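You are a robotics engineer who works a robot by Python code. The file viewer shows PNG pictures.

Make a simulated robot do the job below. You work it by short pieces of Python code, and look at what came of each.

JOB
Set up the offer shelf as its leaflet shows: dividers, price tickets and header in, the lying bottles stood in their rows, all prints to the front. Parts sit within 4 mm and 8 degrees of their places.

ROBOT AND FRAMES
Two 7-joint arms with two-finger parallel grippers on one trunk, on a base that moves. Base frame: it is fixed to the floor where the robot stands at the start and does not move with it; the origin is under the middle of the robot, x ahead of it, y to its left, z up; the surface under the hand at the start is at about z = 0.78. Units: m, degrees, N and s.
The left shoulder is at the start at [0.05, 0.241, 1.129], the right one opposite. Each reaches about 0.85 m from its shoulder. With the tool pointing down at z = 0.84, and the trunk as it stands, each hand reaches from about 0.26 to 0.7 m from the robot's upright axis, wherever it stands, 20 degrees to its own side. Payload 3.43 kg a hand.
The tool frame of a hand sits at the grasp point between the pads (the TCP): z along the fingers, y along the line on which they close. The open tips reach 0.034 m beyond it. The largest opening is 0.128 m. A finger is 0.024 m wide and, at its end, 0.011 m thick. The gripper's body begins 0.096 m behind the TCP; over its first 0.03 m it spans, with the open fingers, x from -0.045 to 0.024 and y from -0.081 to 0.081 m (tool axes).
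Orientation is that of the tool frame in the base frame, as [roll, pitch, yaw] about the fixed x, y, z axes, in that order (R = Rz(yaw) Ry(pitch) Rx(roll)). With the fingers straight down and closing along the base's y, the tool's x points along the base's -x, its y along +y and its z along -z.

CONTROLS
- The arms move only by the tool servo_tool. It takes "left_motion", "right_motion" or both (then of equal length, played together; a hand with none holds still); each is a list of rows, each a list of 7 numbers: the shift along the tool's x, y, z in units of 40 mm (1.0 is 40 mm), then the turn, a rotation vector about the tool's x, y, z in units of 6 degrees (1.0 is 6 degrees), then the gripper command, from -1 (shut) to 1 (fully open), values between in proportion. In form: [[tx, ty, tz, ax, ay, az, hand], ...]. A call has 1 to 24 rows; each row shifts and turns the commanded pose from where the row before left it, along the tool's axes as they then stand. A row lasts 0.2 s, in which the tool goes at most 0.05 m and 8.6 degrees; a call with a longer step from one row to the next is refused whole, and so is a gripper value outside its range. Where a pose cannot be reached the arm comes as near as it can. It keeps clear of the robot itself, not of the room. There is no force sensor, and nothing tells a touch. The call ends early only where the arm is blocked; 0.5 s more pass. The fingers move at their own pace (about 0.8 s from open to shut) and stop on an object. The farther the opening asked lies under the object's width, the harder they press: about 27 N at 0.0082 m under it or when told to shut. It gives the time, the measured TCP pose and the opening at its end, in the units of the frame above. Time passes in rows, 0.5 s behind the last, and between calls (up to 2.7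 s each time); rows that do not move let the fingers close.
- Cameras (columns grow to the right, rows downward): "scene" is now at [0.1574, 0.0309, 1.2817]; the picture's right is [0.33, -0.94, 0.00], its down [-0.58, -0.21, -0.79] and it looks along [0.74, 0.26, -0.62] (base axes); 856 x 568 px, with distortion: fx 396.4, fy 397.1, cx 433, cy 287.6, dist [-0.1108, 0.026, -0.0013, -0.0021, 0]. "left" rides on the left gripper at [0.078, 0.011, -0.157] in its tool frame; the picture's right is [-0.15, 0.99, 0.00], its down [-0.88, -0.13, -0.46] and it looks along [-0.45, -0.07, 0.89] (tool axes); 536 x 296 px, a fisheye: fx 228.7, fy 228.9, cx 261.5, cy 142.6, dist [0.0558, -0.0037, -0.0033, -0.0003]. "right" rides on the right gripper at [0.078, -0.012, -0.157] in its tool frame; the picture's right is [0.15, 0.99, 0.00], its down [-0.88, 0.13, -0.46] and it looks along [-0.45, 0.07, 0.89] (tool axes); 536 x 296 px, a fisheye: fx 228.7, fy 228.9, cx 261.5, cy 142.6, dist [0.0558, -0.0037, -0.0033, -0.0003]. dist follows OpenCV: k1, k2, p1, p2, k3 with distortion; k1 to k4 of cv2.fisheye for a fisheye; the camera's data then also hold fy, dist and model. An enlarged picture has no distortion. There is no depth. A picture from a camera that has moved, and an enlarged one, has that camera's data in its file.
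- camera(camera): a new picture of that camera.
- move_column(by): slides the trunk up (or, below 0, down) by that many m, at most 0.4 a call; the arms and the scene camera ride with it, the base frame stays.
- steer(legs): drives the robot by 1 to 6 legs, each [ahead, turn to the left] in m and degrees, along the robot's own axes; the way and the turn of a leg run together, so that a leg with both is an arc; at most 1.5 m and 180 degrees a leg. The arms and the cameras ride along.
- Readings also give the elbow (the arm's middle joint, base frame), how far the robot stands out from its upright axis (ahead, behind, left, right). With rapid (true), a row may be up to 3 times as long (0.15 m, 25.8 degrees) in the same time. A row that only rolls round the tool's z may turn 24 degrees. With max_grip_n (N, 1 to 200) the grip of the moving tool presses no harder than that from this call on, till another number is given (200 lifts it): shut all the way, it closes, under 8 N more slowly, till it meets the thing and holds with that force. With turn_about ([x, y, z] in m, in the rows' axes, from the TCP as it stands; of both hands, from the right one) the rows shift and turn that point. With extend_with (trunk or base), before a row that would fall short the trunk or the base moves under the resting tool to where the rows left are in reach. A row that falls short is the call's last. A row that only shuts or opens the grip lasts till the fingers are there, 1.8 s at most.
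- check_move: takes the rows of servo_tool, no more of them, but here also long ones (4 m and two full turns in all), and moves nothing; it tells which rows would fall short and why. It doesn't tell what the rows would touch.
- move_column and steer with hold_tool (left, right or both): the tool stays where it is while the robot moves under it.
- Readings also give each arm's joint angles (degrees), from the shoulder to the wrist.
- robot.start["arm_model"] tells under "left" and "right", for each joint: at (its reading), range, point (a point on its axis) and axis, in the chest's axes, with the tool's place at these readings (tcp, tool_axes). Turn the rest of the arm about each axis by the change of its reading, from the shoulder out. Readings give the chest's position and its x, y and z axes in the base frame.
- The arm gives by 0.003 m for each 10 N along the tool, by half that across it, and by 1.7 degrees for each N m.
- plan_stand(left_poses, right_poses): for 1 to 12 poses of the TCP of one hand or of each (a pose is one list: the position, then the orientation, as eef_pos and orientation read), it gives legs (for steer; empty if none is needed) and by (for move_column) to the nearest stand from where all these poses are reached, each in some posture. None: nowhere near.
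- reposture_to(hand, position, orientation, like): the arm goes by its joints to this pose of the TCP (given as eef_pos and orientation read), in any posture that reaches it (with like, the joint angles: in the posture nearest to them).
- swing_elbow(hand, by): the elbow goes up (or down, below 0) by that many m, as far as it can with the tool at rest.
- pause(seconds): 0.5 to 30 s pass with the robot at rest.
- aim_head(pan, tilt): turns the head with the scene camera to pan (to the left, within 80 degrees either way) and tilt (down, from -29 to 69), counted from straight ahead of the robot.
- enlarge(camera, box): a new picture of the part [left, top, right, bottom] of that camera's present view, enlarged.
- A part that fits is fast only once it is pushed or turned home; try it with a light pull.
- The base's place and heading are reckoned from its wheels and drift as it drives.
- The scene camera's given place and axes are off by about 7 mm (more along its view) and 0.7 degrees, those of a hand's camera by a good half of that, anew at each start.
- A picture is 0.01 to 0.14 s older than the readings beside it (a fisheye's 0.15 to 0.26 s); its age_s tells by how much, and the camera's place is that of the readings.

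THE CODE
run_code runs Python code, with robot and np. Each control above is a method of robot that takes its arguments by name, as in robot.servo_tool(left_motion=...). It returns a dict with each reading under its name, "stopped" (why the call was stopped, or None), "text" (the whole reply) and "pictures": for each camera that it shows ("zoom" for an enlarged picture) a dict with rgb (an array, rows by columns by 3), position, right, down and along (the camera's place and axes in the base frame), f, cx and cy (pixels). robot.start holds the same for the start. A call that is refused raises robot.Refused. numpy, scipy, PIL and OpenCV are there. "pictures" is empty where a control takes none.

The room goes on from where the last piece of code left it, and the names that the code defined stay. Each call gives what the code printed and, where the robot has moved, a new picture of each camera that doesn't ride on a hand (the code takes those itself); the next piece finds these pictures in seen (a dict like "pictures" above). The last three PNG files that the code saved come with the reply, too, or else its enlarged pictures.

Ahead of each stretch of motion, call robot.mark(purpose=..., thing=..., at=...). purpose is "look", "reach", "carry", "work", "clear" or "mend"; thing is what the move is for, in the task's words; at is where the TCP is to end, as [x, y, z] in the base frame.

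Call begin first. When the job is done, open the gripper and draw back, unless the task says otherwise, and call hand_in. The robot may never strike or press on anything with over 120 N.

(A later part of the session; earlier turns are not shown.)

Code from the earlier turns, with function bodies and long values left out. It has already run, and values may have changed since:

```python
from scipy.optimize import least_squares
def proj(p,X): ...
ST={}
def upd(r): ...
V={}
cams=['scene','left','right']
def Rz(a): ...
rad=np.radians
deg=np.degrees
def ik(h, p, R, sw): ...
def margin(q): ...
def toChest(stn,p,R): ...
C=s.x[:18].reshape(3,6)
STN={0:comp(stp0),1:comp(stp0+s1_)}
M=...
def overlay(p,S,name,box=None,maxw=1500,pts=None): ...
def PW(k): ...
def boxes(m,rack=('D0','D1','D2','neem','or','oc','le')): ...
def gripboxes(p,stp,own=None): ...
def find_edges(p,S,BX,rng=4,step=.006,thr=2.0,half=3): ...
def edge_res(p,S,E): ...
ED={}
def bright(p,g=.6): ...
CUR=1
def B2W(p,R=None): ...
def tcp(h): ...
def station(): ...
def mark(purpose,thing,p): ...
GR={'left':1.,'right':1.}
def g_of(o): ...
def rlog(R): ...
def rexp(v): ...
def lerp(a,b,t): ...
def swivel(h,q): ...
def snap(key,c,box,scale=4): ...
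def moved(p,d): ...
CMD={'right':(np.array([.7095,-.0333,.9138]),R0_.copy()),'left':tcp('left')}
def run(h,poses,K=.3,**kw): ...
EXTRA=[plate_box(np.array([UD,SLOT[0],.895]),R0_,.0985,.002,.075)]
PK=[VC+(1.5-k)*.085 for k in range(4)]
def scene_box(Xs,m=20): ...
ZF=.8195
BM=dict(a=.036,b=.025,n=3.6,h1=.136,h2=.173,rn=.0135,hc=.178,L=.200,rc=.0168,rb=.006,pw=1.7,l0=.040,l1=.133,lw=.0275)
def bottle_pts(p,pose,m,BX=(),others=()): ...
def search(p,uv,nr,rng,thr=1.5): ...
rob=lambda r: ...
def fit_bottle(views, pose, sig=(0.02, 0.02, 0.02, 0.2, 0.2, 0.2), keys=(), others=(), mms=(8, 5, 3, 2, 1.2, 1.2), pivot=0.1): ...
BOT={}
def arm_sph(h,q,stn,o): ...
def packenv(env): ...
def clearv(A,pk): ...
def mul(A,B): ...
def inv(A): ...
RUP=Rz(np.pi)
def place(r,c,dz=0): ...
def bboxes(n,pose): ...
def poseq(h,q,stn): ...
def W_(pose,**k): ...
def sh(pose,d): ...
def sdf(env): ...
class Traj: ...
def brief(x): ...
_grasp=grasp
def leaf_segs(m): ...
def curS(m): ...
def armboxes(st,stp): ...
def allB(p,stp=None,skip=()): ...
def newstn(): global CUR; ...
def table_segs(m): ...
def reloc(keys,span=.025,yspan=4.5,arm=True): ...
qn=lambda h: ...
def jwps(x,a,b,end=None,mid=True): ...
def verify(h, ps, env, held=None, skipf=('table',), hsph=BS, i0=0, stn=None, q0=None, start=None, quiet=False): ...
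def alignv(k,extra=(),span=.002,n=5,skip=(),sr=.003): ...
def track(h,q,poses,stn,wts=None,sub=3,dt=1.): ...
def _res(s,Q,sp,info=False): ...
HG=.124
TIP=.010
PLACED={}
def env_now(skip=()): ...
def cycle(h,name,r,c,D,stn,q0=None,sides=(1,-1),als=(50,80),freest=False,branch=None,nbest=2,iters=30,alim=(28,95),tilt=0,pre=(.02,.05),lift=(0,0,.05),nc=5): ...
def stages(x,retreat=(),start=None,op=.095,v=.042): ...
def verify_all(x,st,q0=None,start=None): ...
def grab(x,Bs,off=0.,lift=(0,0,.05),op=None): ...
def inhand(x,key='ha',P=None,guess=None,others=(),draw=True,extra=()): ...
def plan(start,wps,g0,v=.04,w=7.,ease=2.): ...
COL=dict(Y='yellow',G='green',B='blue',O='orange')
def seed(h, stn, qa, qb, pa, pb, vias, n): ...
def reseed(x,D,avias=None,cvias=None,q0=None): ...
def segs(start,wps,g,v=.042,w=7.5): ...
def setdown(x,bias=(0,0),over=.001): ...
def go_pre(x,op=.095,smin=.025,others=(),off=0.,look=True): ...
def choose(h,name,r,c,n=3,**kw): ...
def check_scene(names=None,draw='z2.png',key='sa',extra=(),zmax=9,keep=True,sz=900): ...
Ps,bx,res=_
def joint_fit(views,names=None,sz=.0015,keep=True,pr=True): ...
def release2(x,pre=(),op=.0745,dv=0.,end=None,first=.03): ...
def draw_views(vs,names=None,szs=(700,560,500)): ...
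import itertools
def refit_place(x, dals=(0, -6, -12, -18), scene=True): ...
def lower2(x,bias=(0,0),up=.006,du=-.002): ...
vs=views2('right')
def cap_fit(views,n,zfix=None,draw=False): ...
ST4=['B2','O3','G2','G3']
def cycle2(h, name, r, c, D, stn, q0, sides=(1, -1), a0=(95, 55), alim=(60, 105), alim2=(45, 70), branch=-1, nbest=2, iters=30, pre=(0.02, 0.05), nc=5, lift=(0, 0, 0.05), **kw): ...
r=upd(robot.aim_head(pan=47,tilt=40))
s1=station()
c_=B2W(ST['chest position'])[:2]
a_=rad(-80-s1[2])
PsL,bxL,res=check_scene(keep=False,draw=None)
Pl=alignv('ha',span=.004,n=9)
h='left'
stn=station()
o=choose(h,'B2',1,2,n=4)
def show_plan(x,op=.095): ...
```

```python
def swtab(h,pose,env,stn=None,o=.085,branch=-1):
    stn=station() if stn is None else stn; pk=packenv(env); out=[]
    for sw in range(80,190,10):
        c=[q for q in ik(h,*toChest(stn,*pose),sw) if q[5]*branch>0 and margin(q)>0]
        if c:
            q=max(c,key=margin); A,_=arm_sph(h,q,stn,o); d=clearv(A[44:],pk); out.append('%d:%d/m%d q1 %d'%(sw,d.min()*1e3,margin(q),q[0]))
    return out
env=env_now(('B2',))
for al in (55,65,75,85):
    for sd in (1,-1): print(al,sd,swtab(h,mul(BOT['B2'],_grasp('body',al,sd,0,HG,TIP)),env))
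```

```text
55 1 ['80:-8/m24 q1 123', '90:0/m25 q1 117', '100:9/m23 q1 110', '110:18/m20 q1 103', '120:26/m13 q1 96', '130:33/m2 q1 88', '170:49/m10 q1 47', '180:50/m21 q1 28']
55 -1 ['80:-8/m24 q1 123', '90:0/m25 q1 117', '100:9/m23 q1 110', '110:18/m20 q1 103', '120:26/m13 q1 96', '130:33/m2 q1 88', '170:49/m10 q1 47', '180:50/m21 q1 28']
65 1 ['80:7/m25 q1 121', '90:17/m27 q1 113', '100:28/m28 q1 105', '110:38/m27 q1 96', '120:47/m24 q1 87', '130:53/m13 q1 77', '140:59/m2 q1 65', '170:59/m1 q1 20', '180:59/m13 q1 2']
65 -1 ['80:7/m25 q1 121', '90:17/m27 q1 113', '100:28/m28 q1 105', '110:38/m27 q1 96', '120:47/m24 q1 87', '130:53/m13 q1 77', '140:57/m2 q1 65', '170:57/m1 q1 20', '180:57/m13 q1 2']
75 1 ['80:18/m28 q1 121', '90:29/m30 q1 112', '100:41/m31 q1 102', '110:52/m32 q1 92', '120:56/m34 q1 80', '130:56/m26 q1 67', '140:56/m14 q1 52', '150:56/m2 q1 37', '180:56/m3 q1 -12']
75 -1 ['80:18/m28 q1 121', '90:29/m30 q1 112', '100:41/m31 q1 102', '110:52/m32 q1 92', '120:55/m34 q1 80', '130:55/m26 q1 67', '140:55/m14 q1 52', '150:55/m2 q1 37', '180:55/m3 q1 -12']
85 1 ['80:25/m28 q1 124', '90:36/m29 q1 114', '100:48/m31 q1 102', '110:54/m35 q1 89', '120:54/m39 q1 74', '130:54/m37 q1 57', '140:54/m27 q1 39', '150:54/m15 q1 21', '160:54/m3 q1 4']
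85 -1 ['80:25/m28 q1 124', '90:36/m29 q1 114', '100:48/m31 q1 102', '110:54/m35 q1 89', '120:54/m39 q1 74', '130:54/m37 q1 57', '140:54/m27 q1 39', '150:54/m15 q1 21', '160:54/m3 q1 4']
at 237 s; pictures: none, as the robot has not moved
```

```python
def envp(skip=(),m=.015):
    e=env_now(skip)
    for k in ('leaf','hin','back','holder'):
        G_,c_,hh=e[k]; e[k]=(G_,c_,hh+(m if k=='leaf' else m*.7))
    return e
D=sdf(envp(('B2',)))
o=cycle(h,'B2',1,2,D,stn,qn(h),als=(75,),alim=(72,80),branch=-1,nbest=1,nc=6,lift=(0,0,.06))
cand=[]
for x in o:
    for cv in ([(.90,.28,1.05),(.78,.2,1.17),(.60,.0,1.12)],[(.92,.2,1.05),(.78,.1,1.2),(.62,-.05,1.14)]):
        z=reseed(x,D,[(.6,.08,1.25),(.8,.22,1.17)],cv); cand.append(z); brief(z)
cand.sort(key=lambda z:z['cost'])
for z in cand[:3]: show_plan(z)
```

```text
B2 6.07 side -1 al 72 [] {'clr': (0.012, 5, 2), 'slf': 0.113, 'lim': 10, 'q4': 50, 'key': 0.38, 'nul': 21} [110, 117, -116, 57, 104, -72, -72] [90, 25, -132, 65, 50, -96, -47]
   B2 5.58 side -1 al 72 [] {'clr': (0.011, 5, 2), 'slf': 0.205, 'lim': 10, 'q4': 56, 'key': 0.33, 'nul': 19} [111, 117, -116, 57, 104, -72, -72] [90, 25, -133, 65, 50, -96, -47]
   B2 5.37 side 1 al 72 [] {'clr': (0.017, 5, 2), 'slf': 0.202, 'lim': 10, 'q4': 57, 'key': 0.31, 'nul': 11} [106, 116, -116, 57, 109, -70, 107] [91, 25, -133, 66, 50, -96, 133]
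   B2 6.24 side 1 al 72 [] {'clr': (0.015, 5, 2), 'slf': 0.173, 'lim': 10, 'q4': 35, 'key': 0.31, 'nul': 12} [107, 117, -116, 57, 107, -71, 107] [91, 25, -133, 65, 50, -96, 133]
[[0.43, 0.01, 1.28], [0.54, 0.01, 1.23], [0.68, 0.07, 1.2], [0.83, 0.15, 1.15], [0.91, 0.23, 1.04], [0.92, 0.33, 0.95], [0.92, 0.33, 0.88], [0.92, 0.33, 0.94], [0.91, 0.25, 1.04], [0.85, 0.18, 1.13], [0.74, 0.11, 1.16], [0.68, -0.01, 1.14], [0.64, -0.09, 1.1], [0.62, -0.14, 1.06], [0.61, -0.17, 1.05], [0.65, -0.16, 1.04], [0.69, -0.16, 1.02], [0.69, -0.16, 0.95], [0.65, -0.16, 1.01]]
[93, 70, 62, 59, 70, 91, 98, 91, 73, 61, 62, 73, 87, 104, 124, 126, 127, 128, 125] [56, 60, 65, 77, 87, 110, 107, 111, 100, 94, 92, 102, 115, 126, 130, 130, 129, 133, 132]
 check 29 rows {'f:B2': (0.035, 28), 'f:hin': (0.048, 16), 'f:B2c': (0.053, 28), 'leaf': (0.054, 22), 'f:leaf': (0.055, 19), 'f:G2': (0.081, 28)} {'err': 0.0, 'lim': 0.728, 'q4': 60.77, 'slf': 0.195} end q [111, 120, -100, 61, 94, -86, 112]
 check 5 rows {'f:G2': (0.012, 4), 'leaf': (0.024, 4), 'f:G2c': (0.032, 4), 'f:O3': (0.038, 4), 'f:O3c': (0.062, 4), 'f:leaffoot': (0.08, 4)} {'err': 0.0, 'lim': 27.758, 'q4': 56.829, 'slf': 0.299} end q [114, 118, -116, 57, 100, -74, 108]
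 check 35 rows {'h:div1': (0.021, 34), 'h:div2': (0.021, 34), 'h:tick': (0.04, 29), 'h:B3': (0.045, 34), 'h:hin': (0.046, 11), 'h:back': (0.051, 8)} {'err': 0.0, 'lim': 10.757, 'q4': 57.016, 'slf': 0.223} end q [103, 25, -133, 76, 56, -104, 131]
 check 8 rows {'h:div1': (0.004, 3), 'h:div2': (0.004, 3), 'h:B3': (0.005, 4), 'h:B3c': (0.014, 3), 'f:B3': (0.02, 7), 'f:G1': (0.021, 5)} {'err': 0.0, 'lim': 11.018, 'q4': 65.514, 'slf': 0.228} end q [88, 27, -127, 66, 45, -98, 131]
[[0.43, 0.01, 1.28], [0.51, -0.02, 1.23], [0.64, 0.02, 1.18], [0.77, 0.12, 1.15], [0.88, 0.2, 1.07], [0.92, 0.33, 0.95], [0.92, 0.33, 0.88], [0.92, 0.33, 0.94], [0.93, 0.24, 0.97], [0.92, 0.22, 1.06], [0.89, 0.22, 1.12], [0.73, 0.1, 1.16], [0.65, -0.05, 1.11], [0.62, -0.14, 1.07], [0.61, -0.17, 1.05], [0.65, -0.16, 1.04], [0.69, -0.16, 1.02], [0.69, -0.16, 0.95], [0.65, -0.16, 1.01]]
[93, 74, 70, 63, 69, 85, 92, 86, 86, 70, 54, 60, 81, 101, 123, 126, 126, 128, 125] [56, 22, -8, -22, -44, -69, -72, -68, -70, -66, -93, -78, -60, -47, -50, -50, -51, -47, -48]
 check 23 rows {'f:B2': (0.035, 22), 'f:back': (0.047, 13), 'f:leaf': (0.047, 16), 'f:B2c': (0.053, 22), 'leaf': (0.058, 22), 'f:hin': (0.058, 12)} {'err': 0.0, 'lim': 0.817, 'q4': 60.759, 'slf': 0.196} end q [113, 120, -100, 61, 92, -87, -68]
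 check 5 rows {'f:G2': (0.012, 4), 'leaf': (0.018, 4), 'f:G2c': (0.032, 4), 'f:O3': (0.038, 4), 'f:O3c': (0.062, 4), 'f:leaffoot': (0.08, 4)} {'err': 0.0, 'lim': 27.273, 'q4': 56.932, 'slf': 0.298} end q [119, 119, -115, 57, 95, -77, -71]
 check 37 rows {'h:div1': (0.021, 36), 'h:div2': (0.021, 36), 'h:tick': (0.04, 31), 'h:B3': (0.045, 36), 'h:hin': (0.046, 13), 'h:leaf': (0.05, 12)} {'err': 0.0, 'lim': 10.533, 'q4': 57.118, 'slf': 0.224} end q [103, 25, -133, 76, 56, -104, -49]
 check 8 rows {'h:div1': (0.004, 3), 'h:div2': (0.004, 3), 'h:B3': (0.005, 4), 'h:B3c': (0.014, 3), 'f:B3': (0.02, 7), 'f:G1': (0.021, 5)} {'err': 0.0, 'lim': 10.288, 'q4': 65.377, 'slf': 0.229} end q [88, 27, -127, 65, 45, -99, -49]
[[0.43, 0.01, 1.28], [0.56, -0.0, 1.21], [0.74, 0.11, 1.16], [0.88, 0.19, 1.07], [0.91, 0.25, 0.98], [0.92, 0.33, 0.95], [0.92, 0.33, 0.88], [0.92, 0.33, 0.94], [0.91, 0.22, 0.99], [0.88, 0.2, 1.11], [0.75, 0.2, 1.16], [0.67, 0.13, 1.13], [0.63, 0.02, 1.1], [0.6, -0.1, 1.07], [0.61, -0.17, 1.05], [0.65, -0.16, 1.04], [0.69, -0.16, 1.02], [0.69, -0.16, 0.95], [0.65, -0.16, 1.01]]
[93, 71, 63, 69, 78, 85, 93, 86, 83, 61, 52, 58, 75, 96, 122, 125, 126, 128, 125] [56, 18, -13, -46, -61, -69, -72, -69, -61, -35, -10, -15, -27, -26, -49, -50, -51, -47, -48]
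 check 23 rows {'f:B2': (0.035, 22), 'f:back': (0.046, 12), 'f:leaf': (0.05, 15), 'f:B2c': (0.053, 22), 'leaf': (0.058, 22), 'f:holder': (0.074, 12)} {'err': 0.0, 'lim': 0.8, 'q4': 51.492, 'slf': 0.196} end q [112, 120, -100, 61, 93, -86, -68]
 check 5 rows {'f:G2': (0.012, 4), 'leaf': (0.019, 4), 'f:G2c': (0.032, 4), 'f:O3': (0.038, 4), 'f:O3c': (0.062, 4), 'f:leaffoot': (0.08, 4)} {'err': 0.0, 'lim': 27.307, 'q4': 56.91, 'slf': 0.298} end q [119, 119, -115, 57, 95, -77, -71]
 check 37 rows {'h:div1': (0.021, 36), 'h:div2': (0.021, 36), 'h:tick': (0.036, 31), 'h:Y3c': (0.038, 21), 'h:back': (0.044, 10), 'h:hin': (0.045, 13)} {'err': 0.0, 'lim': 10.706, 'q4': 52.032, 'slf': 0.224} end q [103, 25, -133, 76, 56, -104, -49]
 check 8 rows {'h:div1': (0.004, 3), 'h:div2': (0.004, 3), 'h:B3': (0.005, 4), 'h:B3c': (0.014, 3), 'f:B3': (0.02, 7), 'f:G1': (0.021, 5)} {'err': 0.0, 'lim': 10.437, 'q4': 65.406, 'slf': 0.229} end q [88, 27, -127, 65, 45, -98, -49]
at 237 s; pictures: none, as the robot has not moved
```

```python
X=cand[1]; assert X['side']==-1
Bs=go_pre(X,op=.095,smin=-2,others=('O3','G2','G3'))
print(swivel(h,qn(h)))
Gw=mul(Bs,X['sp']['Gb']); CMD[h]=tcp(h); verify(h,plan(CMD[h],[W_(Gw,v=.022)],g_of(.095),ease=1.5),env_now(('B2',)))
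snap('hb','left',[0,0,536,296],2); overlay(bright(PW('hb'),.8),{**leaf_segs(M),**table_segs(M)},'z2.png',None,900,pts=np.vstack([bottle_pts(PW('hb'),BOT[n],BM,gripboxes(V['hb'],STN[CUR])+boxes(M,())+EXTRA,[BOT[m] for m in BOT if m!=n])[1] for n in ST4+['O2']]))
```

```text
check 22 rows {'f:B2': (0.035, 21), 'f:back': (0.047, 12), 'f:leaf': (0.048, 15), 'f:B2c': (0.053, 21), 'leaf': (0.058, 21), 'f:hin': (0.059, 11)} {'err': 0.0, 'lim': 0.838, 'q4': 60.76, 'slf': 0.196} end q [113, 120, -100, 61, 92, -87, -68]
left t 242.6 p [0.9141 0.3314 0.9449] z [ 0.001 -0.312 -0.95 ] x [ 0.004  0.95  -0.312] open 0.095 q [109, 120, -100, 62, 95, -85, -68] sw 79 chest z 1.2128 stopped None
   rows 22 err mm [-2.7 -2.  -0.4] deg [-0.07 -0.09 -0.06]
 bottle bottom [0.9135 0.196  0.8544] cap [0.9153 0.385  0.8568] axis [0.01  1.    0.013] label [-0.003 -0.013  1.   ] [(227, 0.4)]
  seen minus known mm [-2.1  0.2  2.4] yaw [ 0.73 -0.14 -0.43]
79.01078946379641
 check 5 rows {'f:G2': (0.014, 4), 'leaf': (0.023, 4), 'f:G2c': (0.036, 4), 'f:O3': (0.039, 4), 'f:O3c': (0.063, 4), 'f:leaffoot': (0.08, 4)} {'err': 0.0, 'lim': 27.022, 'q4': 58.555, 'slf': 0.298} end q [116, 119, -114, 59, 97, -76, -71]
at 243 s; pictures: scene, z1.png, z2.png
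```

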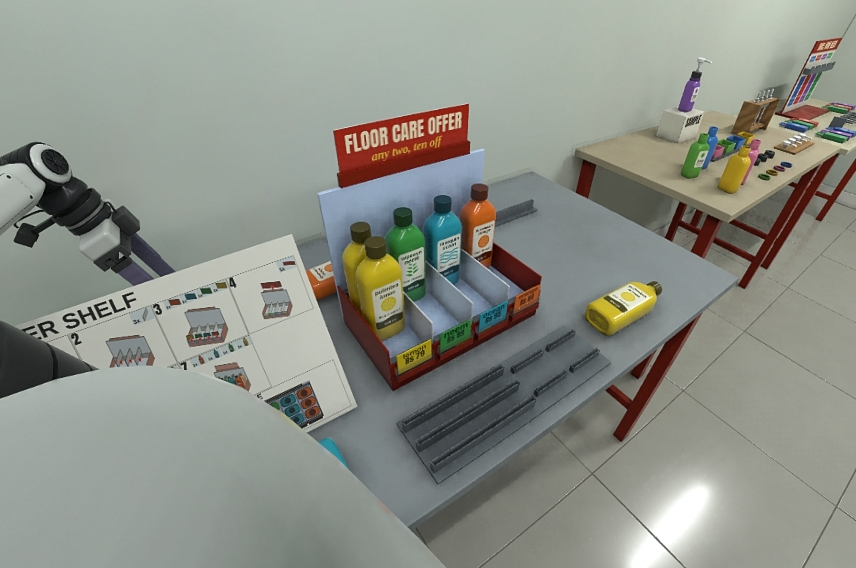

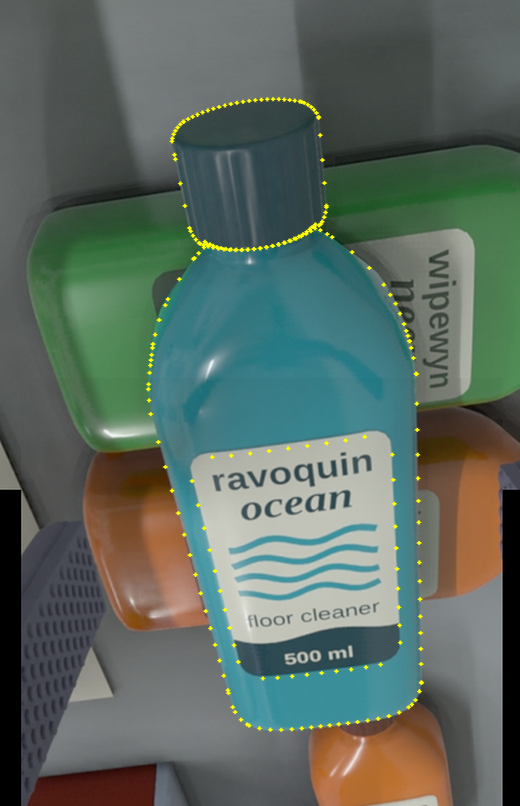

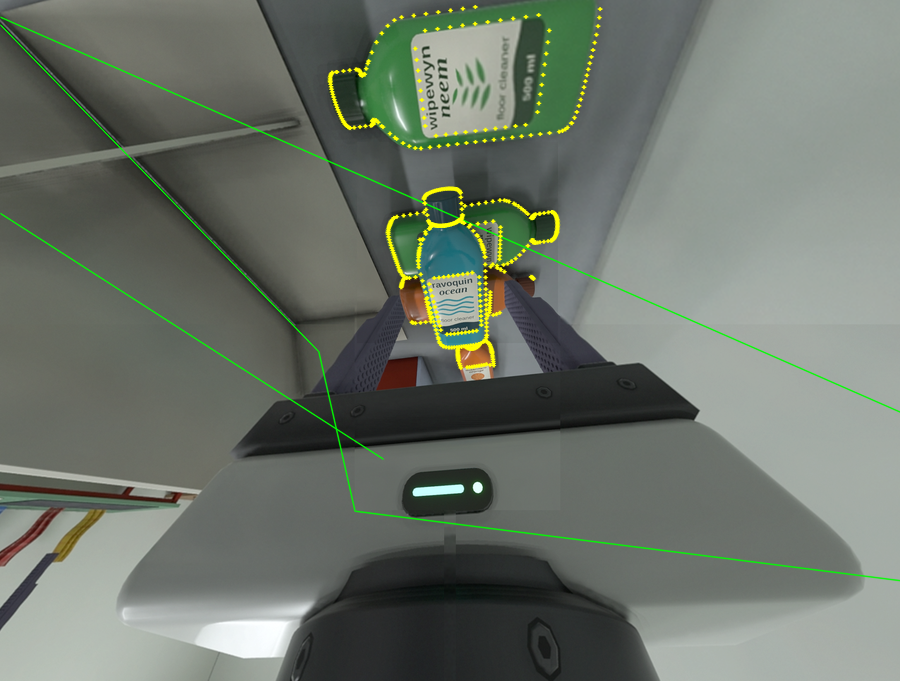

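```python
BOT['B2']=Bs
p=PW('hb'); gb=gripboxes(V['hb'],STN[CUR])+boxes(M,())+EXTRA
for n in ('G3','G2','O3'):
    print(n,end=''); BOT[n]=fit_bottle([(p,gb)],BOT[n],(.0005,.005,.005,.03,.003,.003),others=[BOT[m] for m in BOT if m!=n],mms=(6,4,2,1.5))
run(h,grab(X,Bs,0.))
snap('ha',h,[110,0,420,225],3); B=inhand(X,'ha',others=[BOT['G2'],BOT['O3']])
# a plain carry: up while standing the bottle, over the leaflet's top, down in front of the shelf
P=mul(place(1,2),inv(X['held'])); Pp=sh(P,(-.04,0,.10)); R0=CMD[h][1]; rt=lambda t:lerp((np.zeros(3),R0),(np.zeros(3),P[1]),t)[1]; E=env_now(('B2',)); c=[]
print('turn',deg(np.linalg.norm(rlog(R0.T@P[1]))))
for (p1,p2,p3),ts in itertools.product(itertools.product([(.90,.27,1.08),(.91,.22,1.08)],[(.78,.2,1.2),(.76,.15,1.2),(.75,.13,1.17)],[(.62,.0,1.15),(.60,-.03,1.12)]),[(.1,.25,.6),(.15,.4,.75),(.25,.55,.85)]):
    w=[W_(sh(CMD[h],(0,0,.06)),v=.03,b=.03),W_((np.array(p1),rt(ts[0])),b=.08),W_((np.array(p2),rt(ts[1])),b=.08),W_((np.array(p3),rt(ts[2])),b=.08),W_(sh(Pp,(-.02,.02,.02)),b=.02),W_(Pp,v=.03)]
    ps=plan(CMD[h],w,-1,.045,7.5); s=verify(h,[(p_,R,g_of(.072)) for p_,R,g in ps],E,X['held'],i0=4,quiet=True)
    if s<0: continue
    Qs=np.array([qn(h)]+[q for q,e in track(h,qn(h),ps,stn,sub=2)]); c.append((s,round(min(margin(q) for q in Qs)),round(np.abs(np.diff(Qs,axis=0)).max()),len(ps),(p1,p2,p3,ts),Qs[-1].round().astype(int).tolist(),ps))
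c.sort(key=lambda x:(x[3]>24,-min(x[0],.028),x[2]-x[1]))
for x in c[:6]: print(x[:6])
```

```text
G3 bottle bottom [1.0379 0.4527 0.8048] cap [0.8491 0.4614 0.8044] axis [-0.999  0.046 -0.002] label [-0.002 -0.002  1.   ] [(175, 0.49)]
G2 bottle bottom [0.8438 0.3263 0.8054] cap [1.0328 0.3245 0.8053] axis [ 1.   -0.01 -0.  ] label [ 0.    -0.001  1.   ] [(162, 0.17)]
O3 bottle bottom [0.8331 0.2397 0.8049] cap [1.022  0.2339 0.8048] axis [ 1.    -0.031 -0.001] label [0.001 0.    1.   ] [(37, 0.19)]
left t 245.1 p [0.9152 0.3264 0.8776] z [-0.006 -0.301 -0.954] x [ 0.012  0.954 -0.301] open 0.0704 q [118, 119, -115, 58, 95, -77, -71] sw 84 chest z 1.2127 stopped None
   rows 6 err mm [ 0.5 -0.7 -1.2] deg [-0.09  0.23 -0.19]
 bottle bottom [0.9135 0.1971 0.8533] cap [0.9157 0.3861 0.8566] axis [0.011 1.    0.017] label [ 0.003 -0.017  1.   ] [(166, 0.43)]
  in hand: grip point shift mm [ 0.7 -0.2  1.9] turn deg [0.1  0.35 0.08]
turn 119.09934446611769
at 245 s; pictures: scene, z1.png
```

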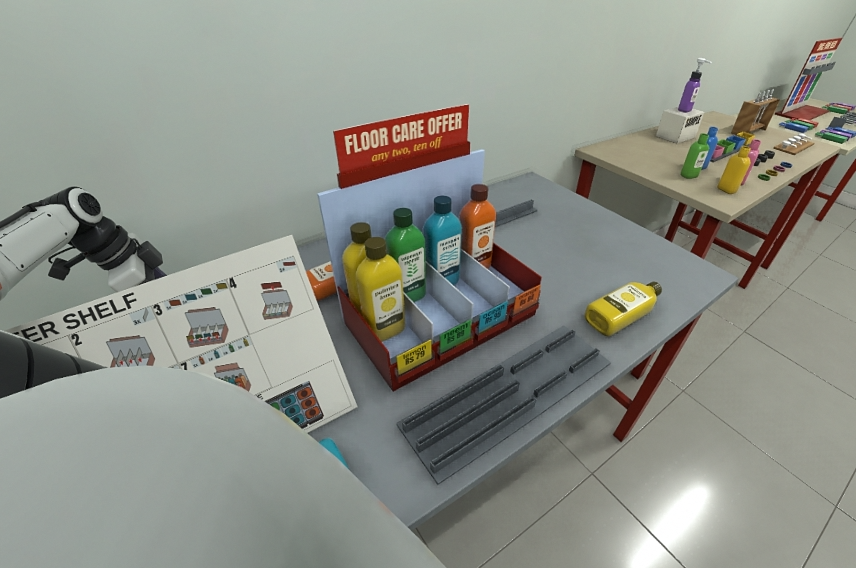

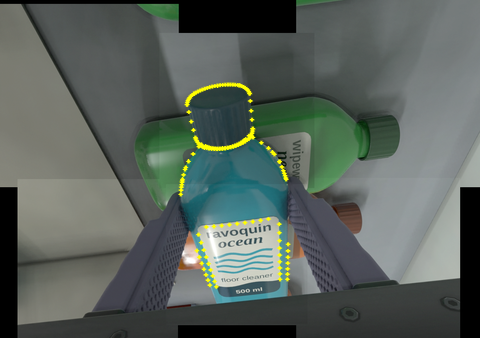

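```python
def carry_opt(x,viasets,lift=(0,0,.06),entry=(-.06,0,.115),prep=(-.04,0,.098),dv=0.,nc=5,wp_=1.,wr_=1.,show=3,qend=None,dal=0):
    h=x['h']; held=x['held']; P=mul(sh(place(*x['rc']),(0,dv,0)),inv(held)); E=env_now((x['name'],)); D=sdf(envp((x['name'],))); stn=station(); q0=qn(h); b=nc+2; N=b+4; out=[]
    keys={1:(*sh(CMD[h],lift),80,16),b:(*sh(P,entry),25,5),b+1:(*sh(P,prep),80,16),b+2:(*sh(P,(0,0,.07)),80,16),b+3:(*P,80,16)}
    sp=dict(stn=stn,keys=keys,held=held,pres=np.zeros(0)); seg=np.arange(N-1); fr=(seg>=1)&(seg<b); T=Traj(h,N,lambda par:sp,D,fr,fr,.072,q0)
    def res_(Q,sp,info=False):
        r=_res(T,Q,sp,info)
        if not info: r[...,7:10]*=wp_; r[...,10:13]*=wr_
        return r
    T.res=res_; qe=x['Q'][x['ie']:x['ie']+4] if qend is None else np.array([qend]*4)
    for cv in viasets:
        Q=np.vstack([q0,q0,seed(h,stn,q0,qe[0],keys[1][:2],keys[b][:2],cv,nc),qe]); y=T.solve(Q,[],60); y.update(h=h,b=b); wp=jwps(y,0,b+1); wp[-1]['v']=.028; wp[0]['v']=.03
        S=segs(CMD[h],wp,-1,.044,7.8); ps=sum(S,[]); y.update(S=S,s=verify(h,[(p,R,g_of(.072)) for p,R,g in ps],E,held,i0=4,quiet=True)); out.append(y)
    out.sort(key=lambda y:(y['s']<.018,y['cost']))
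    for y in out[:show]:
        ps=sum(y['S'],[]); print(' plan',y['cost'],y['info'],[len(s_) for s_ in y['S']]); print('  ',np.array([poseq(h,q,stn)[0] for q in y['Q'][1:b+1]]).round(2).tolist(),'lean',[round(deg(np.arccos(min(1,mul(p_[:2],held)[1][2,2])))) for p_ in ps[::3]])
        verify(h,[(p,R,g_of(.072)) for p,R,g in ps],E,held,i0=4)
    return out
cv=[[(.92,.22,1.06),(.76,.12,1.17),(.64,-.05,1.11)],[(.88,.27,1.1),(.72,.2,1.18),(.6,0,1.1)]]
ya=carry_opt(X,cv,wp_=1.5,wr_=2.5); yb=carry_opt(X,cv[:1],wp_=1.,wr_=1.5)
```

```text
plan 7.95 {'clr': (0.009, 0, 2), 'slf': 0.129, 'lim': 10, 'q4': 61, 'key': 0.38, 'nul': 21} [15, 15]
   [[0.92, 0.33, 0.94], [0.82, 0.21, 1.13], [0.66, 0.09, 1.14], [0.61, -0.01, 1.09], [0.59, -0.1, 1.05], [0.61, -0.15, 1.05], [0.63, -0.17, 1.06]] lean [89, 93, 100, 98, 92, 85, 68, 49, 29, 9]
 check 30 rows {'h:div1': (0.026, 29), 'h:div2': (0.026, 29), 'h:leaf': (0.035, 6), 'h:back': (0.039, 7), 'h:tick': (0.04, 25), 'f:leaf': (0.041, 7)} {'err': 0.0, 'lim': 9.988, 'q4': 58.562, 'slf': 0.229} end q [104, 25, -132, 77, 55, -105, -50]
 plan 8.49 {'clr': (0.009, 0, 2), 'slf': 0.169, 'lim': 10, 'q4': 22, 'key': 0.38, 'nul': 8} [24]
   [[0.92, 0.33, 0.94], [0.97, 0.25, 0.99], [0.96, 0.22, 1.11], [0.78, 0.14, 1.15], [0.68, 0.02, 1.13], [0.66, -0.09, 1.09], [0.63, -0.16, 1.06]] lean [89, 95, 99, 93, 83, 60, 35, 10]
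 check 24 rows {'h:div1': (0.026, 23), 'h:div2': (0.026, 23), 'h:Y3c': (0.036, 16), 'f:Y3c': (0.043, 17), 'h:hin': (0.043, 10), 'h:B3': (0.045, 23)} {'err': 0.0, 'lim': 8.175, 'q4': 24.998, 'slf': 0.232} end q [102, 27, -129, 77, 53, -107, -51]
 plan 4.96 {'clr': (0.009, 0, 2), 'slf': 0.199, 'lim': 10, 'q4': 28, 'key': 0.31, 'nul': 9} [15, 15]
   [[0.92, 0.33, 0.94], [0.96, 0.23, 0.99], [0.93, 0.2, 1.1], [0.77, 0.12, 1.15], [0.67, 0.01, 1.13], [0.65, -0.1, 1.09], [0.63, -0.16, 1.06]] lean [89, 95, 104, 105, 101, 97, 77, 54, 31, 8]
 check 30 rows {'h:div1': (0.026, 29), 'h:div2': (0.026, 29), 'h:hin': (0.045, 11), 'h:B3': (0.045, 29), 'h:back': (0.048, 10), 'f:Y3c': (0.049, 21)} {'err': 0.0, 'lim': 9.38, 'q4': 31.873, 'slf': 0.231} end q [103, 26, -130, 77, 54, -106, -51]
at 245 s; pictures: none, as the robot has not moved
```

```python
def do_carry(x,y):
    mark('carry',COL[x['name'][0]]+' bottle',mul(place(*x['rc']),inv(x['held']))[0])
    for s_ in y['S']: run(x['h'],s_)
def look_hover(x,dals=(0,-4,-8),scene=True):
    h=x['h']; Bg=mul(tcp(h),x['held']); x['B']=Bg; hb=list(bboxes('h',Bg).values())
    snap('ha',h,[90,0,440,225],3); x['Pr']=alignv('ha',hb,skip=(x['name'],),span=.004,n=9); x['tool']=x['Pr']['tool']; x['sp']=dict(x['sp'],Gb=inv(x['held']))
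    if scene: snap('sa','scene',scene_box([(u,v,z) for u in(.6,.81) for v in(PK[x['rc'][1]]-.13,PK[x['rc'][1]]+.13) for z in(.78,1.13)],5),4)
    refit_place(x,dals,scene)
do_carry(X,ya[1]); look_hover(X)
```

```text
left t 250.4 p [ 0.6511 -0.16    1.0443] z [ 0.947  0.004 -0.321] x [ 0.321 -0.005  0.947] open 0.0704 q [99, 29, -123, 77, 48, -109, -54] sw 118 chest z 1.2124 stopped None
   rows 24 err mm [ 3.1  0.7 -2.9] deg [0.25 0.21 0.2 ]
   ha shift mm [ 0.5 -2.1  1.1] deg [-0.21  0.17 -0.14] n 61 med 0.1
   sa shift mm [ 0.1 -0.2 -0. ] deg [ 0.01  0.04 -0.02] n 94 med 0.06
[(171, 0.42), (50, 1.3)] alpha 66.9 tip [-0.0087  0.0001  0.118 ] bottom minus place mm [-26.2  -0.7  96.6] turn [ 0.35 -4.26 -0.44]
at 250 s; pictures: scene, z1.png
```

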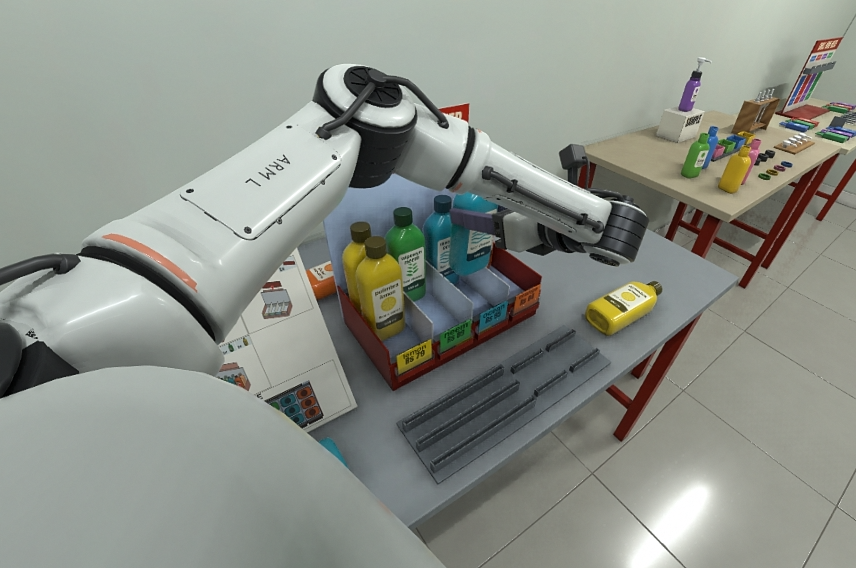

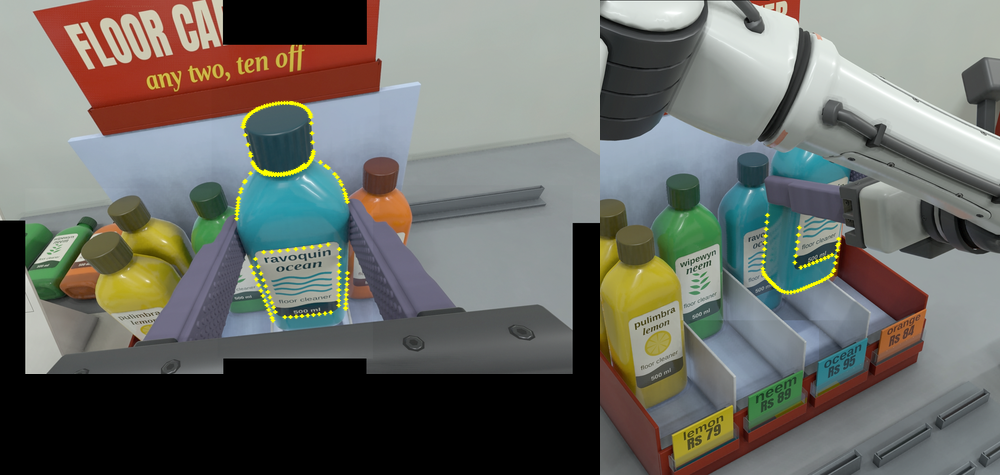

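```python
lower2(X,(0,-.001)); look_hover(X,(0,))
```

```text
check 8 rows {'h:div2': (0.003, 3), 'h:div1': (0.005, 3), 'h:B3': (0.007, 7), 'h:B3c': (0.017, 7), 'f:B3': (0.022, 7), 'h:O1': (0.022, 6)} {'err': 0.0, 'lim': 7.256, 'q4': 67.668, 'slf': 0.237} end q [91, 29, -126, 68, 49, -97, -50]
left t 253.1 p [ 0.6847 -0.1572  0.9585] z [ 0.921  0.009 -0.389] x [0.389 0.007 0.921] open 0.0704 q [90, 30, -124, 69, 47, -98, -50] sw 120 chest z 1.2105 stopped None
   rows 8 err mm [-0.7  4.6  1.7] deg [-0.   -0.22  0.2 ]
   ha shift mm [ 0.2 -2.1  0.1] deg [-0.04  0.   -0.16] n 31 med 0.5
   sa shift mm [0.  0.2 0.6] deg [-0.04  0.08 -0.01] n 92 med 0.11
[(166, 0.38), (27, 0.5)] alpha 66.8 tip [-0.0087  0.0001  0.1179] bottom minus place mm [-1.9  1.5  7.9] turn [-0.02 -0.28  0.18]
at 253 s; pictures: scene, z1.png
```

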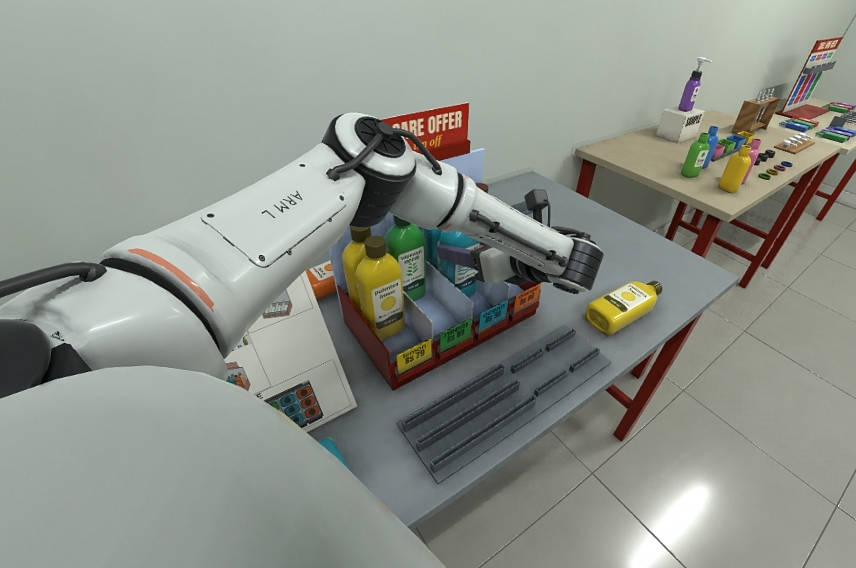

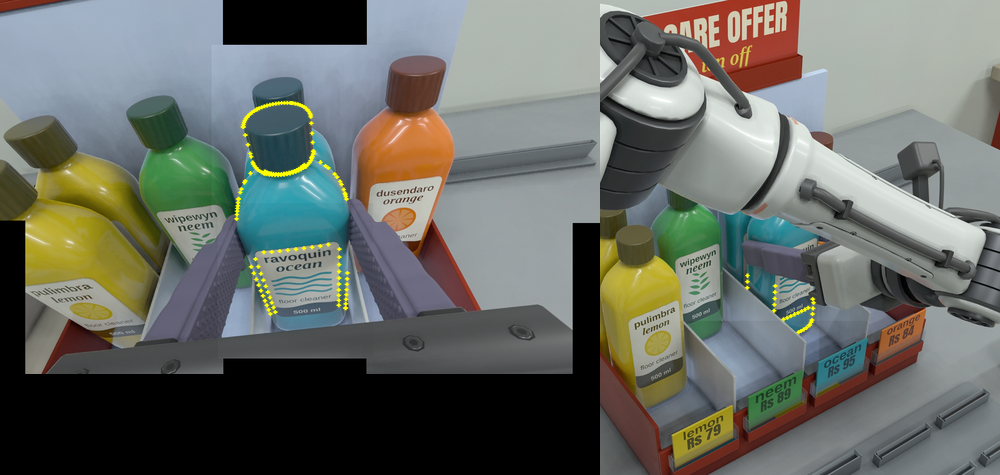

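```python
def align_caps(key,p,names,held=None,sr=.003):
    # refine a hand view on the tray's edges and the caps of standing bottles together
    S=curS(M); BX=allB(V[key],skip=())+([] if held is None else list(bboxes('h',held).values())); gb=gripboxes(V[key],STN[CUR])+boxes(M,())+EXTRA; d=np.zeros(6)
    for mm in (3,1.5,1.):
        q=moved(p,d); E=find_edges(q,S,BX,4); D=[]
        for n in names:
            B=sh((np.r_[BOT[n][0][:2],ZF],RUP),(0,0,-.0007)); oth=[BOT[m] for m in PLACED if m!=n]+([] if held is None else [held]); fp,uv,nr=bottle_pts(q,B,BM,gb,oth); X_=fp(BM); k=X_[:,2]>BM['hc']+.002
            if k.sum()<8: continue
            ppm=q['f']/((B[0]+[0,0,.19]-q['position'])@q['along'])/1e3; e,ok=search(q,uv[k],nr[k],max(3,mm*ppm)); D.append((n,B[0]+X_[k][ok]@RUP.T,nr[k][ok],e[ok],ppm))
        rc=lambda q:[((proj(q,X_)-e)*nr).sum(1)/ppm for n,X_,nr,e,ppm in D]
        d=least_squares(lambda d:np.r_[rob(edge_res(moved(p,d),S,E)/.8),rob(np.concatenate(rc(moved(p,d))+[np.zeros(1)])/.8),d[:3]/.002,d[3:]/sr],d,x_scale=.001).x
    q=moved(p,d); t,R=p['tool']; q['tool']=(q['position']+rexp(d[3:])@(t-p['position']),rexp(d[3:])@R)
    print('   caps: shift mm',((q['tool'][0]-t)*1e3).round(1),'deg',deg(d[3:]).round(2),[(x[0],len(r),np.median(np.abs(r)).round(2)) for x,r in zip(D,rc(q)) if len(r)],'edges',np.median(np.abs(np.r_[edge_res(q,S,E),0])).round(2)); return q
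def look_hover(x,dals=(0,-4,-8),scene=True,marks=None):
    h=x['h']; Bg=mul(tcp(h),x['held']); x['B']=Bg; hb=list(bboxes('h',Bg).values()); r,c=x['rc']
    snap('ha',h,[60,0,470,225],3); Pr=alignv('ha',hb,skip=(x['name'],),span=.004,n=9)
    marks=[n for n,(r_,c_) in PLACED.items() if n!=x['name'] and not(r_==r and abs(c_-c)==1)] if marks is None else marks
    x['Pr']=align_caps('ha',Pr,marks,mul(Pr['tool'],x['held'])); x['tool']=x['Pr']['tool']; x['sp']=dict(x['sp'],Gb=inv(x['held']))
    if scene: snap('sa','scene',scene_box([(u,v,z) for u in(.6,.81) for v in(PK[c]-.13,PK[c]+.13) for z in(.78,1.13)],5),4)
    refit_place(x,dals,scene)
look_hover(X,(0,))
```

```text
ha shift mm [ 0.7 -2.9 -1.1] deg [-0.   -0.07  0.04] n 51 med 0.33
   caps: shift mm [0.1 0.1 0.4] deg [-0.02 -0.07 -0.03] [('G1', 44, np.float64(0.11)), ('B3', 42, np.float64(0.05)), ('Y2', 44, np.float64(0.12)), ('O1', 46, np.float64(0.03)), ('Y3', 44, np.float64(0.07))] edges 0.38
   sa shift mm [0.1 0.2 0.6] deg [-0.04  0.08 -0.01] n 92 med 0.11
[(159, 0.35), (27, 0.51)] alpha 66.8 tip [-0.0088  0.0001  0.1179] bottom minus place mm [-1.1  0.8  7.2] turn [-0.03 -0.42  0.14]
at 253 s; pictures: z1.png
```

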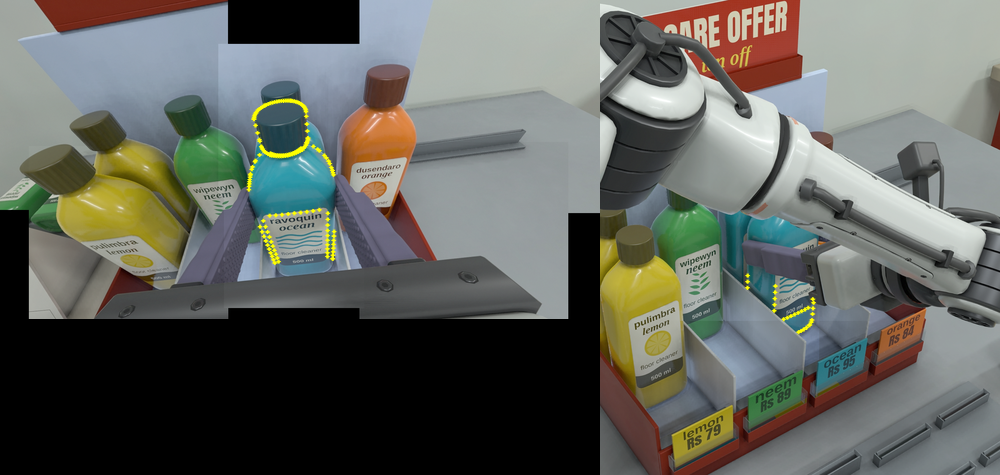

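```python
release2(X,setdown(X,bias=(.0003,-.001),over=.0005),op=.085,end=sh(CMD[h],(-.06,0,.06)))
def after(x,names,scene=True,draw=True):
    h=x['h']; snap('ha',h,[60,0,470,225],3); Pr=align_caps('ha',alignv('ha',span=.003,n=7),[n for n in PLACED if n not in names]); vs=[(Pr,gripboxes(V['ha'],STN[CUR])+boxes(M,())+EXTRA)]
    if scene:
        snap('sa','scene',scene_box([(u,v,z) for u in(.6,.81) for v in(.055,-.29) for z in(.78,1.1)],5),4); ab=[(G,c_,hh*[.8,.8,.9]) for G,c_,hh in armboxes(V['sa']['st'],STN[CUR])]
        vs.append((alignv('sa',[b for q in BOT.values() for b in bboxes('n',q).values()]+ab),gripboxes(V['sa'],STN[CUR])+boxes(M,())+EXTRA+ab))
    joint_fit(vs,names,sz=.0005)
    for n in names:
        try: d,k=cap_fit(vs,n,ZF-.0007); print('   cap',n,d,k); BOT[n]=(place(*PLACED[n])[0]+[d[0]/1e3,d[1]/1e3,0],BOT[n][1])
        except Exception as e: print('   cap',n,'hidden')
    if draw: draw_views(vs,names,(600,420))
    return vs
vs=after(X,['B2'])
D=sdf(envp(('G3',))); stn=station(); GR_rel=GR[h]
o=cycle2(h,'G3',1,1,D,stn,qn(h),a0=(92,55),alim=(85,100),alim2=(50,70),nc=6)
for x in o: brief(x); print(deg(x['par']).round(),np.array([poseq(h,q,stn)[0] for q in x['Q']]).round(2).tolist(),[round(swivel(h,q)) for q in x['Q']],x['Q'][:,6].round().astype(int).tolist())
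```

```text
set down by mm [ 1.4 -1.8 -7.2]
left t 254.1 p [ 0.6859 -0.1602  0.9524] z [ 0.921  0.007 -0.389] x [0.389 0.007 0.921] open 0.0704 q [89, 29, -124, 68, 47, -98, -50] sw 120 chest z 1.2105 stopped None
   rows 3 err mm [-0.9  3.3  3.2] deg [-0.   -0.22  0.1 ]
left t 257.2 p [ 0.6229 -0.1583  1.0164] z [ 0.921  0.007 -0.389] x [0.389 0.007 0.921] open 0.0854 q [95, 27, -120, 76, 50, -109, -50] sw 115 chest z 1.218 stopped None
   rows 8 err mm [-2.5  3.4 -0.4] deg [-0.   -0.22  0.1 ]
   ha shift mm [ 0.7 -1.   1. ] deg [-0.11 -0.08 -0.07] n 86 med 0.1
   caps: shift mm [ 0.3 -0.4  0.1] deg [0.01 0.04 0.08] [('G1', 44, np.float64(0.06)), ('B3', 44, np.float64(0.08)), ('Y2', 45, np.float64(0.09)), ('O1', 44, np.float64(0.11)), ('Y3', 44, np.float64(0.11))] edges 0.15
   sa shift mm [-1.1  0.4  0.9] deg [-0.01  0.01 -0.02] n 106 med 0.09
   B2 off mm [-1.  -0.5 -0.4] yaw 0.6 (204, 0.33), (36, 0.22)]
   cap B2 [-0.5 -0.5 -0.7] [42]
   G3 7.3 side -1 al 92 [0.87 0.71] {'clr': (0.014, 5, 3), 'slf': 0.216, 'lim': 12, 'q4': 22, 'key': 0.18, 'nul': 8} [95, 112, -132, 46, 116, -64, 6] [104, 48, -131, 95, 58, -91, -47]
[92. 50. 41.] [[0.62, -0.16, 1.02], [0.68, -0.13, 1.19], [0.8, 0.04, 1.22], [0.92, 0.14, 1.09], [0.94, 0.28, 0.93], [0.92, 0.46, 0.9], [0.91, 0.46, 0.83], [0.95, 0.46, 0.9], [0.95, 0.46, 0.95], [0.98, 0.34, 0.97], [0.98, 0.2, 1.01], [0.96, 0.09, 1.13], [0.9, 0.03, 1.26], [0.79, -0.04, 1.27], [0.68, -0.08, 1.17], [0.63, -0.08, 1.07], [0.65, -0.08, 1.05], [0.69, -0.08, 1.03], [0.69, -0.08, 0.96], [0.65, -0.08, 1.02]] [115, 88, 58, 67, 111, 117, 124, 118, 111, 97, 95, 69, 56, 66, 89, 113, 114, 115, 118, 115] [-50, -48, -53, -49, -36, 9, 6, 1, 3, -23, -40, -40, -40, -44, -50, -51, -50, -53, -47, -47]
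   G3 8.66 side -1 al 92 [0.87 0.74] {'clr': (0.013, 5, 3), 'slf': 0.144, 'lim': 10, 'q4': 22, 'key': 0.19, 'nul': 13} [96, 113, -131, 47, 114, -65, 7] [103, 49, -129, 95, 57, -92, -48]
[92. 50. 42.] [[0.62, -0.16, 1.02], [0.62, -0.13, 1.11], [0.77, 0.07, 1.19], [0.88, 0.22, 1.1], [0.92, 0.33, 0.99], [0.92, 0.46, 0.9], [0.91, 0.46, 0.83], [0.96, 0.46, 0.9], [0.96, 0.46, 0.95], [0.98, 0.38, 0.95], [0.99, 0.27, 0.96], [0.98, 0.19, 1.03], [0.93, 0.21, 1.14], [0.76, 0.2, 1.16], [0.65, 0.02, 1.09], [0.63, -0.07, 1.07], [0.65, -0.08, 1.05], [0.69, -0.08, 1.03], [0.69, -0.08, 0.96], [0.65, -0.08, 1.02]] [115, 90, 62, 67, 88, 115, 122, 118, 110, 98, 100, 85, 46, 36, 78, 110, 112, 113, 117, 114] [-50, -50, -91, -81, -40, 10, 7, -2, -1, -22, -38, -41, -31, -37, -31, -50, -51, -54, -48, -48]
   G3 9.0 side 1 al 85 [0.87 0.51] {'clr': (0.005, 5, 3), 'slf': 0.147, 'lim': 8, 'q4': 22, 'key': 0.33, 'nul': 11} [89, 119, -124, 61, 106, -55, -164] [103, 49, -129, 95, 57, -92, 132]
[85. 50. 29.] [[0.62, -0.16, 1.02], [0.77, -0.16, 1.24], [0.9, -0.04, 1.22], [0.95, 0.09, 1.05], [0.96, 0.26, 0.91], [0.91, 0.46, 0.9], [0.91, 0.46, 0.83], [0.93, 0.46, 0.88], [0.93, 0.46, 0.93], [1.01, 0.31, 0.94], [1.0, 0.21, 1.08], [0.93, 0.17, 1.17], [0.78, 0.13, 1.25], [0.7, 0.03, 1.2], [0.66, -0.05, 1.13], [0.64, -0.08, 1.07], [0.65, -0.08, 1.05], [0.69, -0.08, 1.03], [0.69, -0.08, 0.96], [0.65, -0.08, 1.02]] [115, 102, 86, 88, 112, 116, 121, 116, 112, 112, 67, 44, 33, 56, 86, 110, 112, 113, 117, 114] [-50, -94, -118, -134, -152, -162, -164, -162, -161, -147, -102, -49, 9, 58, 100, 128, 129, 126, 132, 132]
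   G3 9.52 side 1 al 85 [0.87 0.51] {'clr': (0.002, 5, 3), 'slf': 0.138, 'lim': 9, 'q4': 61, 'key': 0.33, 'nul': 24} [92, 120, -124, 61, 103, -57, -163] [102, 49, -128, 95, 56, -93, 132]
[85. 50. 29.] [[0.62, -0.16, 1.02], [0.63, -0.14, 1.12], [0.79, 0.09, 1.17], [0.86, 0.21, 1.07], [0.89, 0.32, 0.97], [0.91, 0.46, 0.9], [0.91, 0.46, 0.83], [0.93, 0.46, 0.88], [0.93, 0.46, 0.93], [0.98, 0.4, 0.94], [1.01, 0.35, 0.99], [1.01, 0.27, 1.06], [0.91, 0.22, 1.16], [0.79, 0.16, 1.23], [0.68, 0.0, 1.16], [0.64, -0.08, 1.07], [0.65, -0.08, 1.05], [0.69, -0.08, 1.03], [0.69, -0.08, 0.96], [0.65, -0.08, 1.02]] [115, 90, 70, 79, 96, 112, 118, 112, 107, 107, 92, 78, 57, 38, 71, 108, 111, 112, 116, 113] [-50, -70, -149, -151, -151, -161, -163, -161, -160, -102, -37, -4, 16, 49, 96, 128, 129, 126, 132, 132]
at 257 s; pictures: scene, z1.png
```

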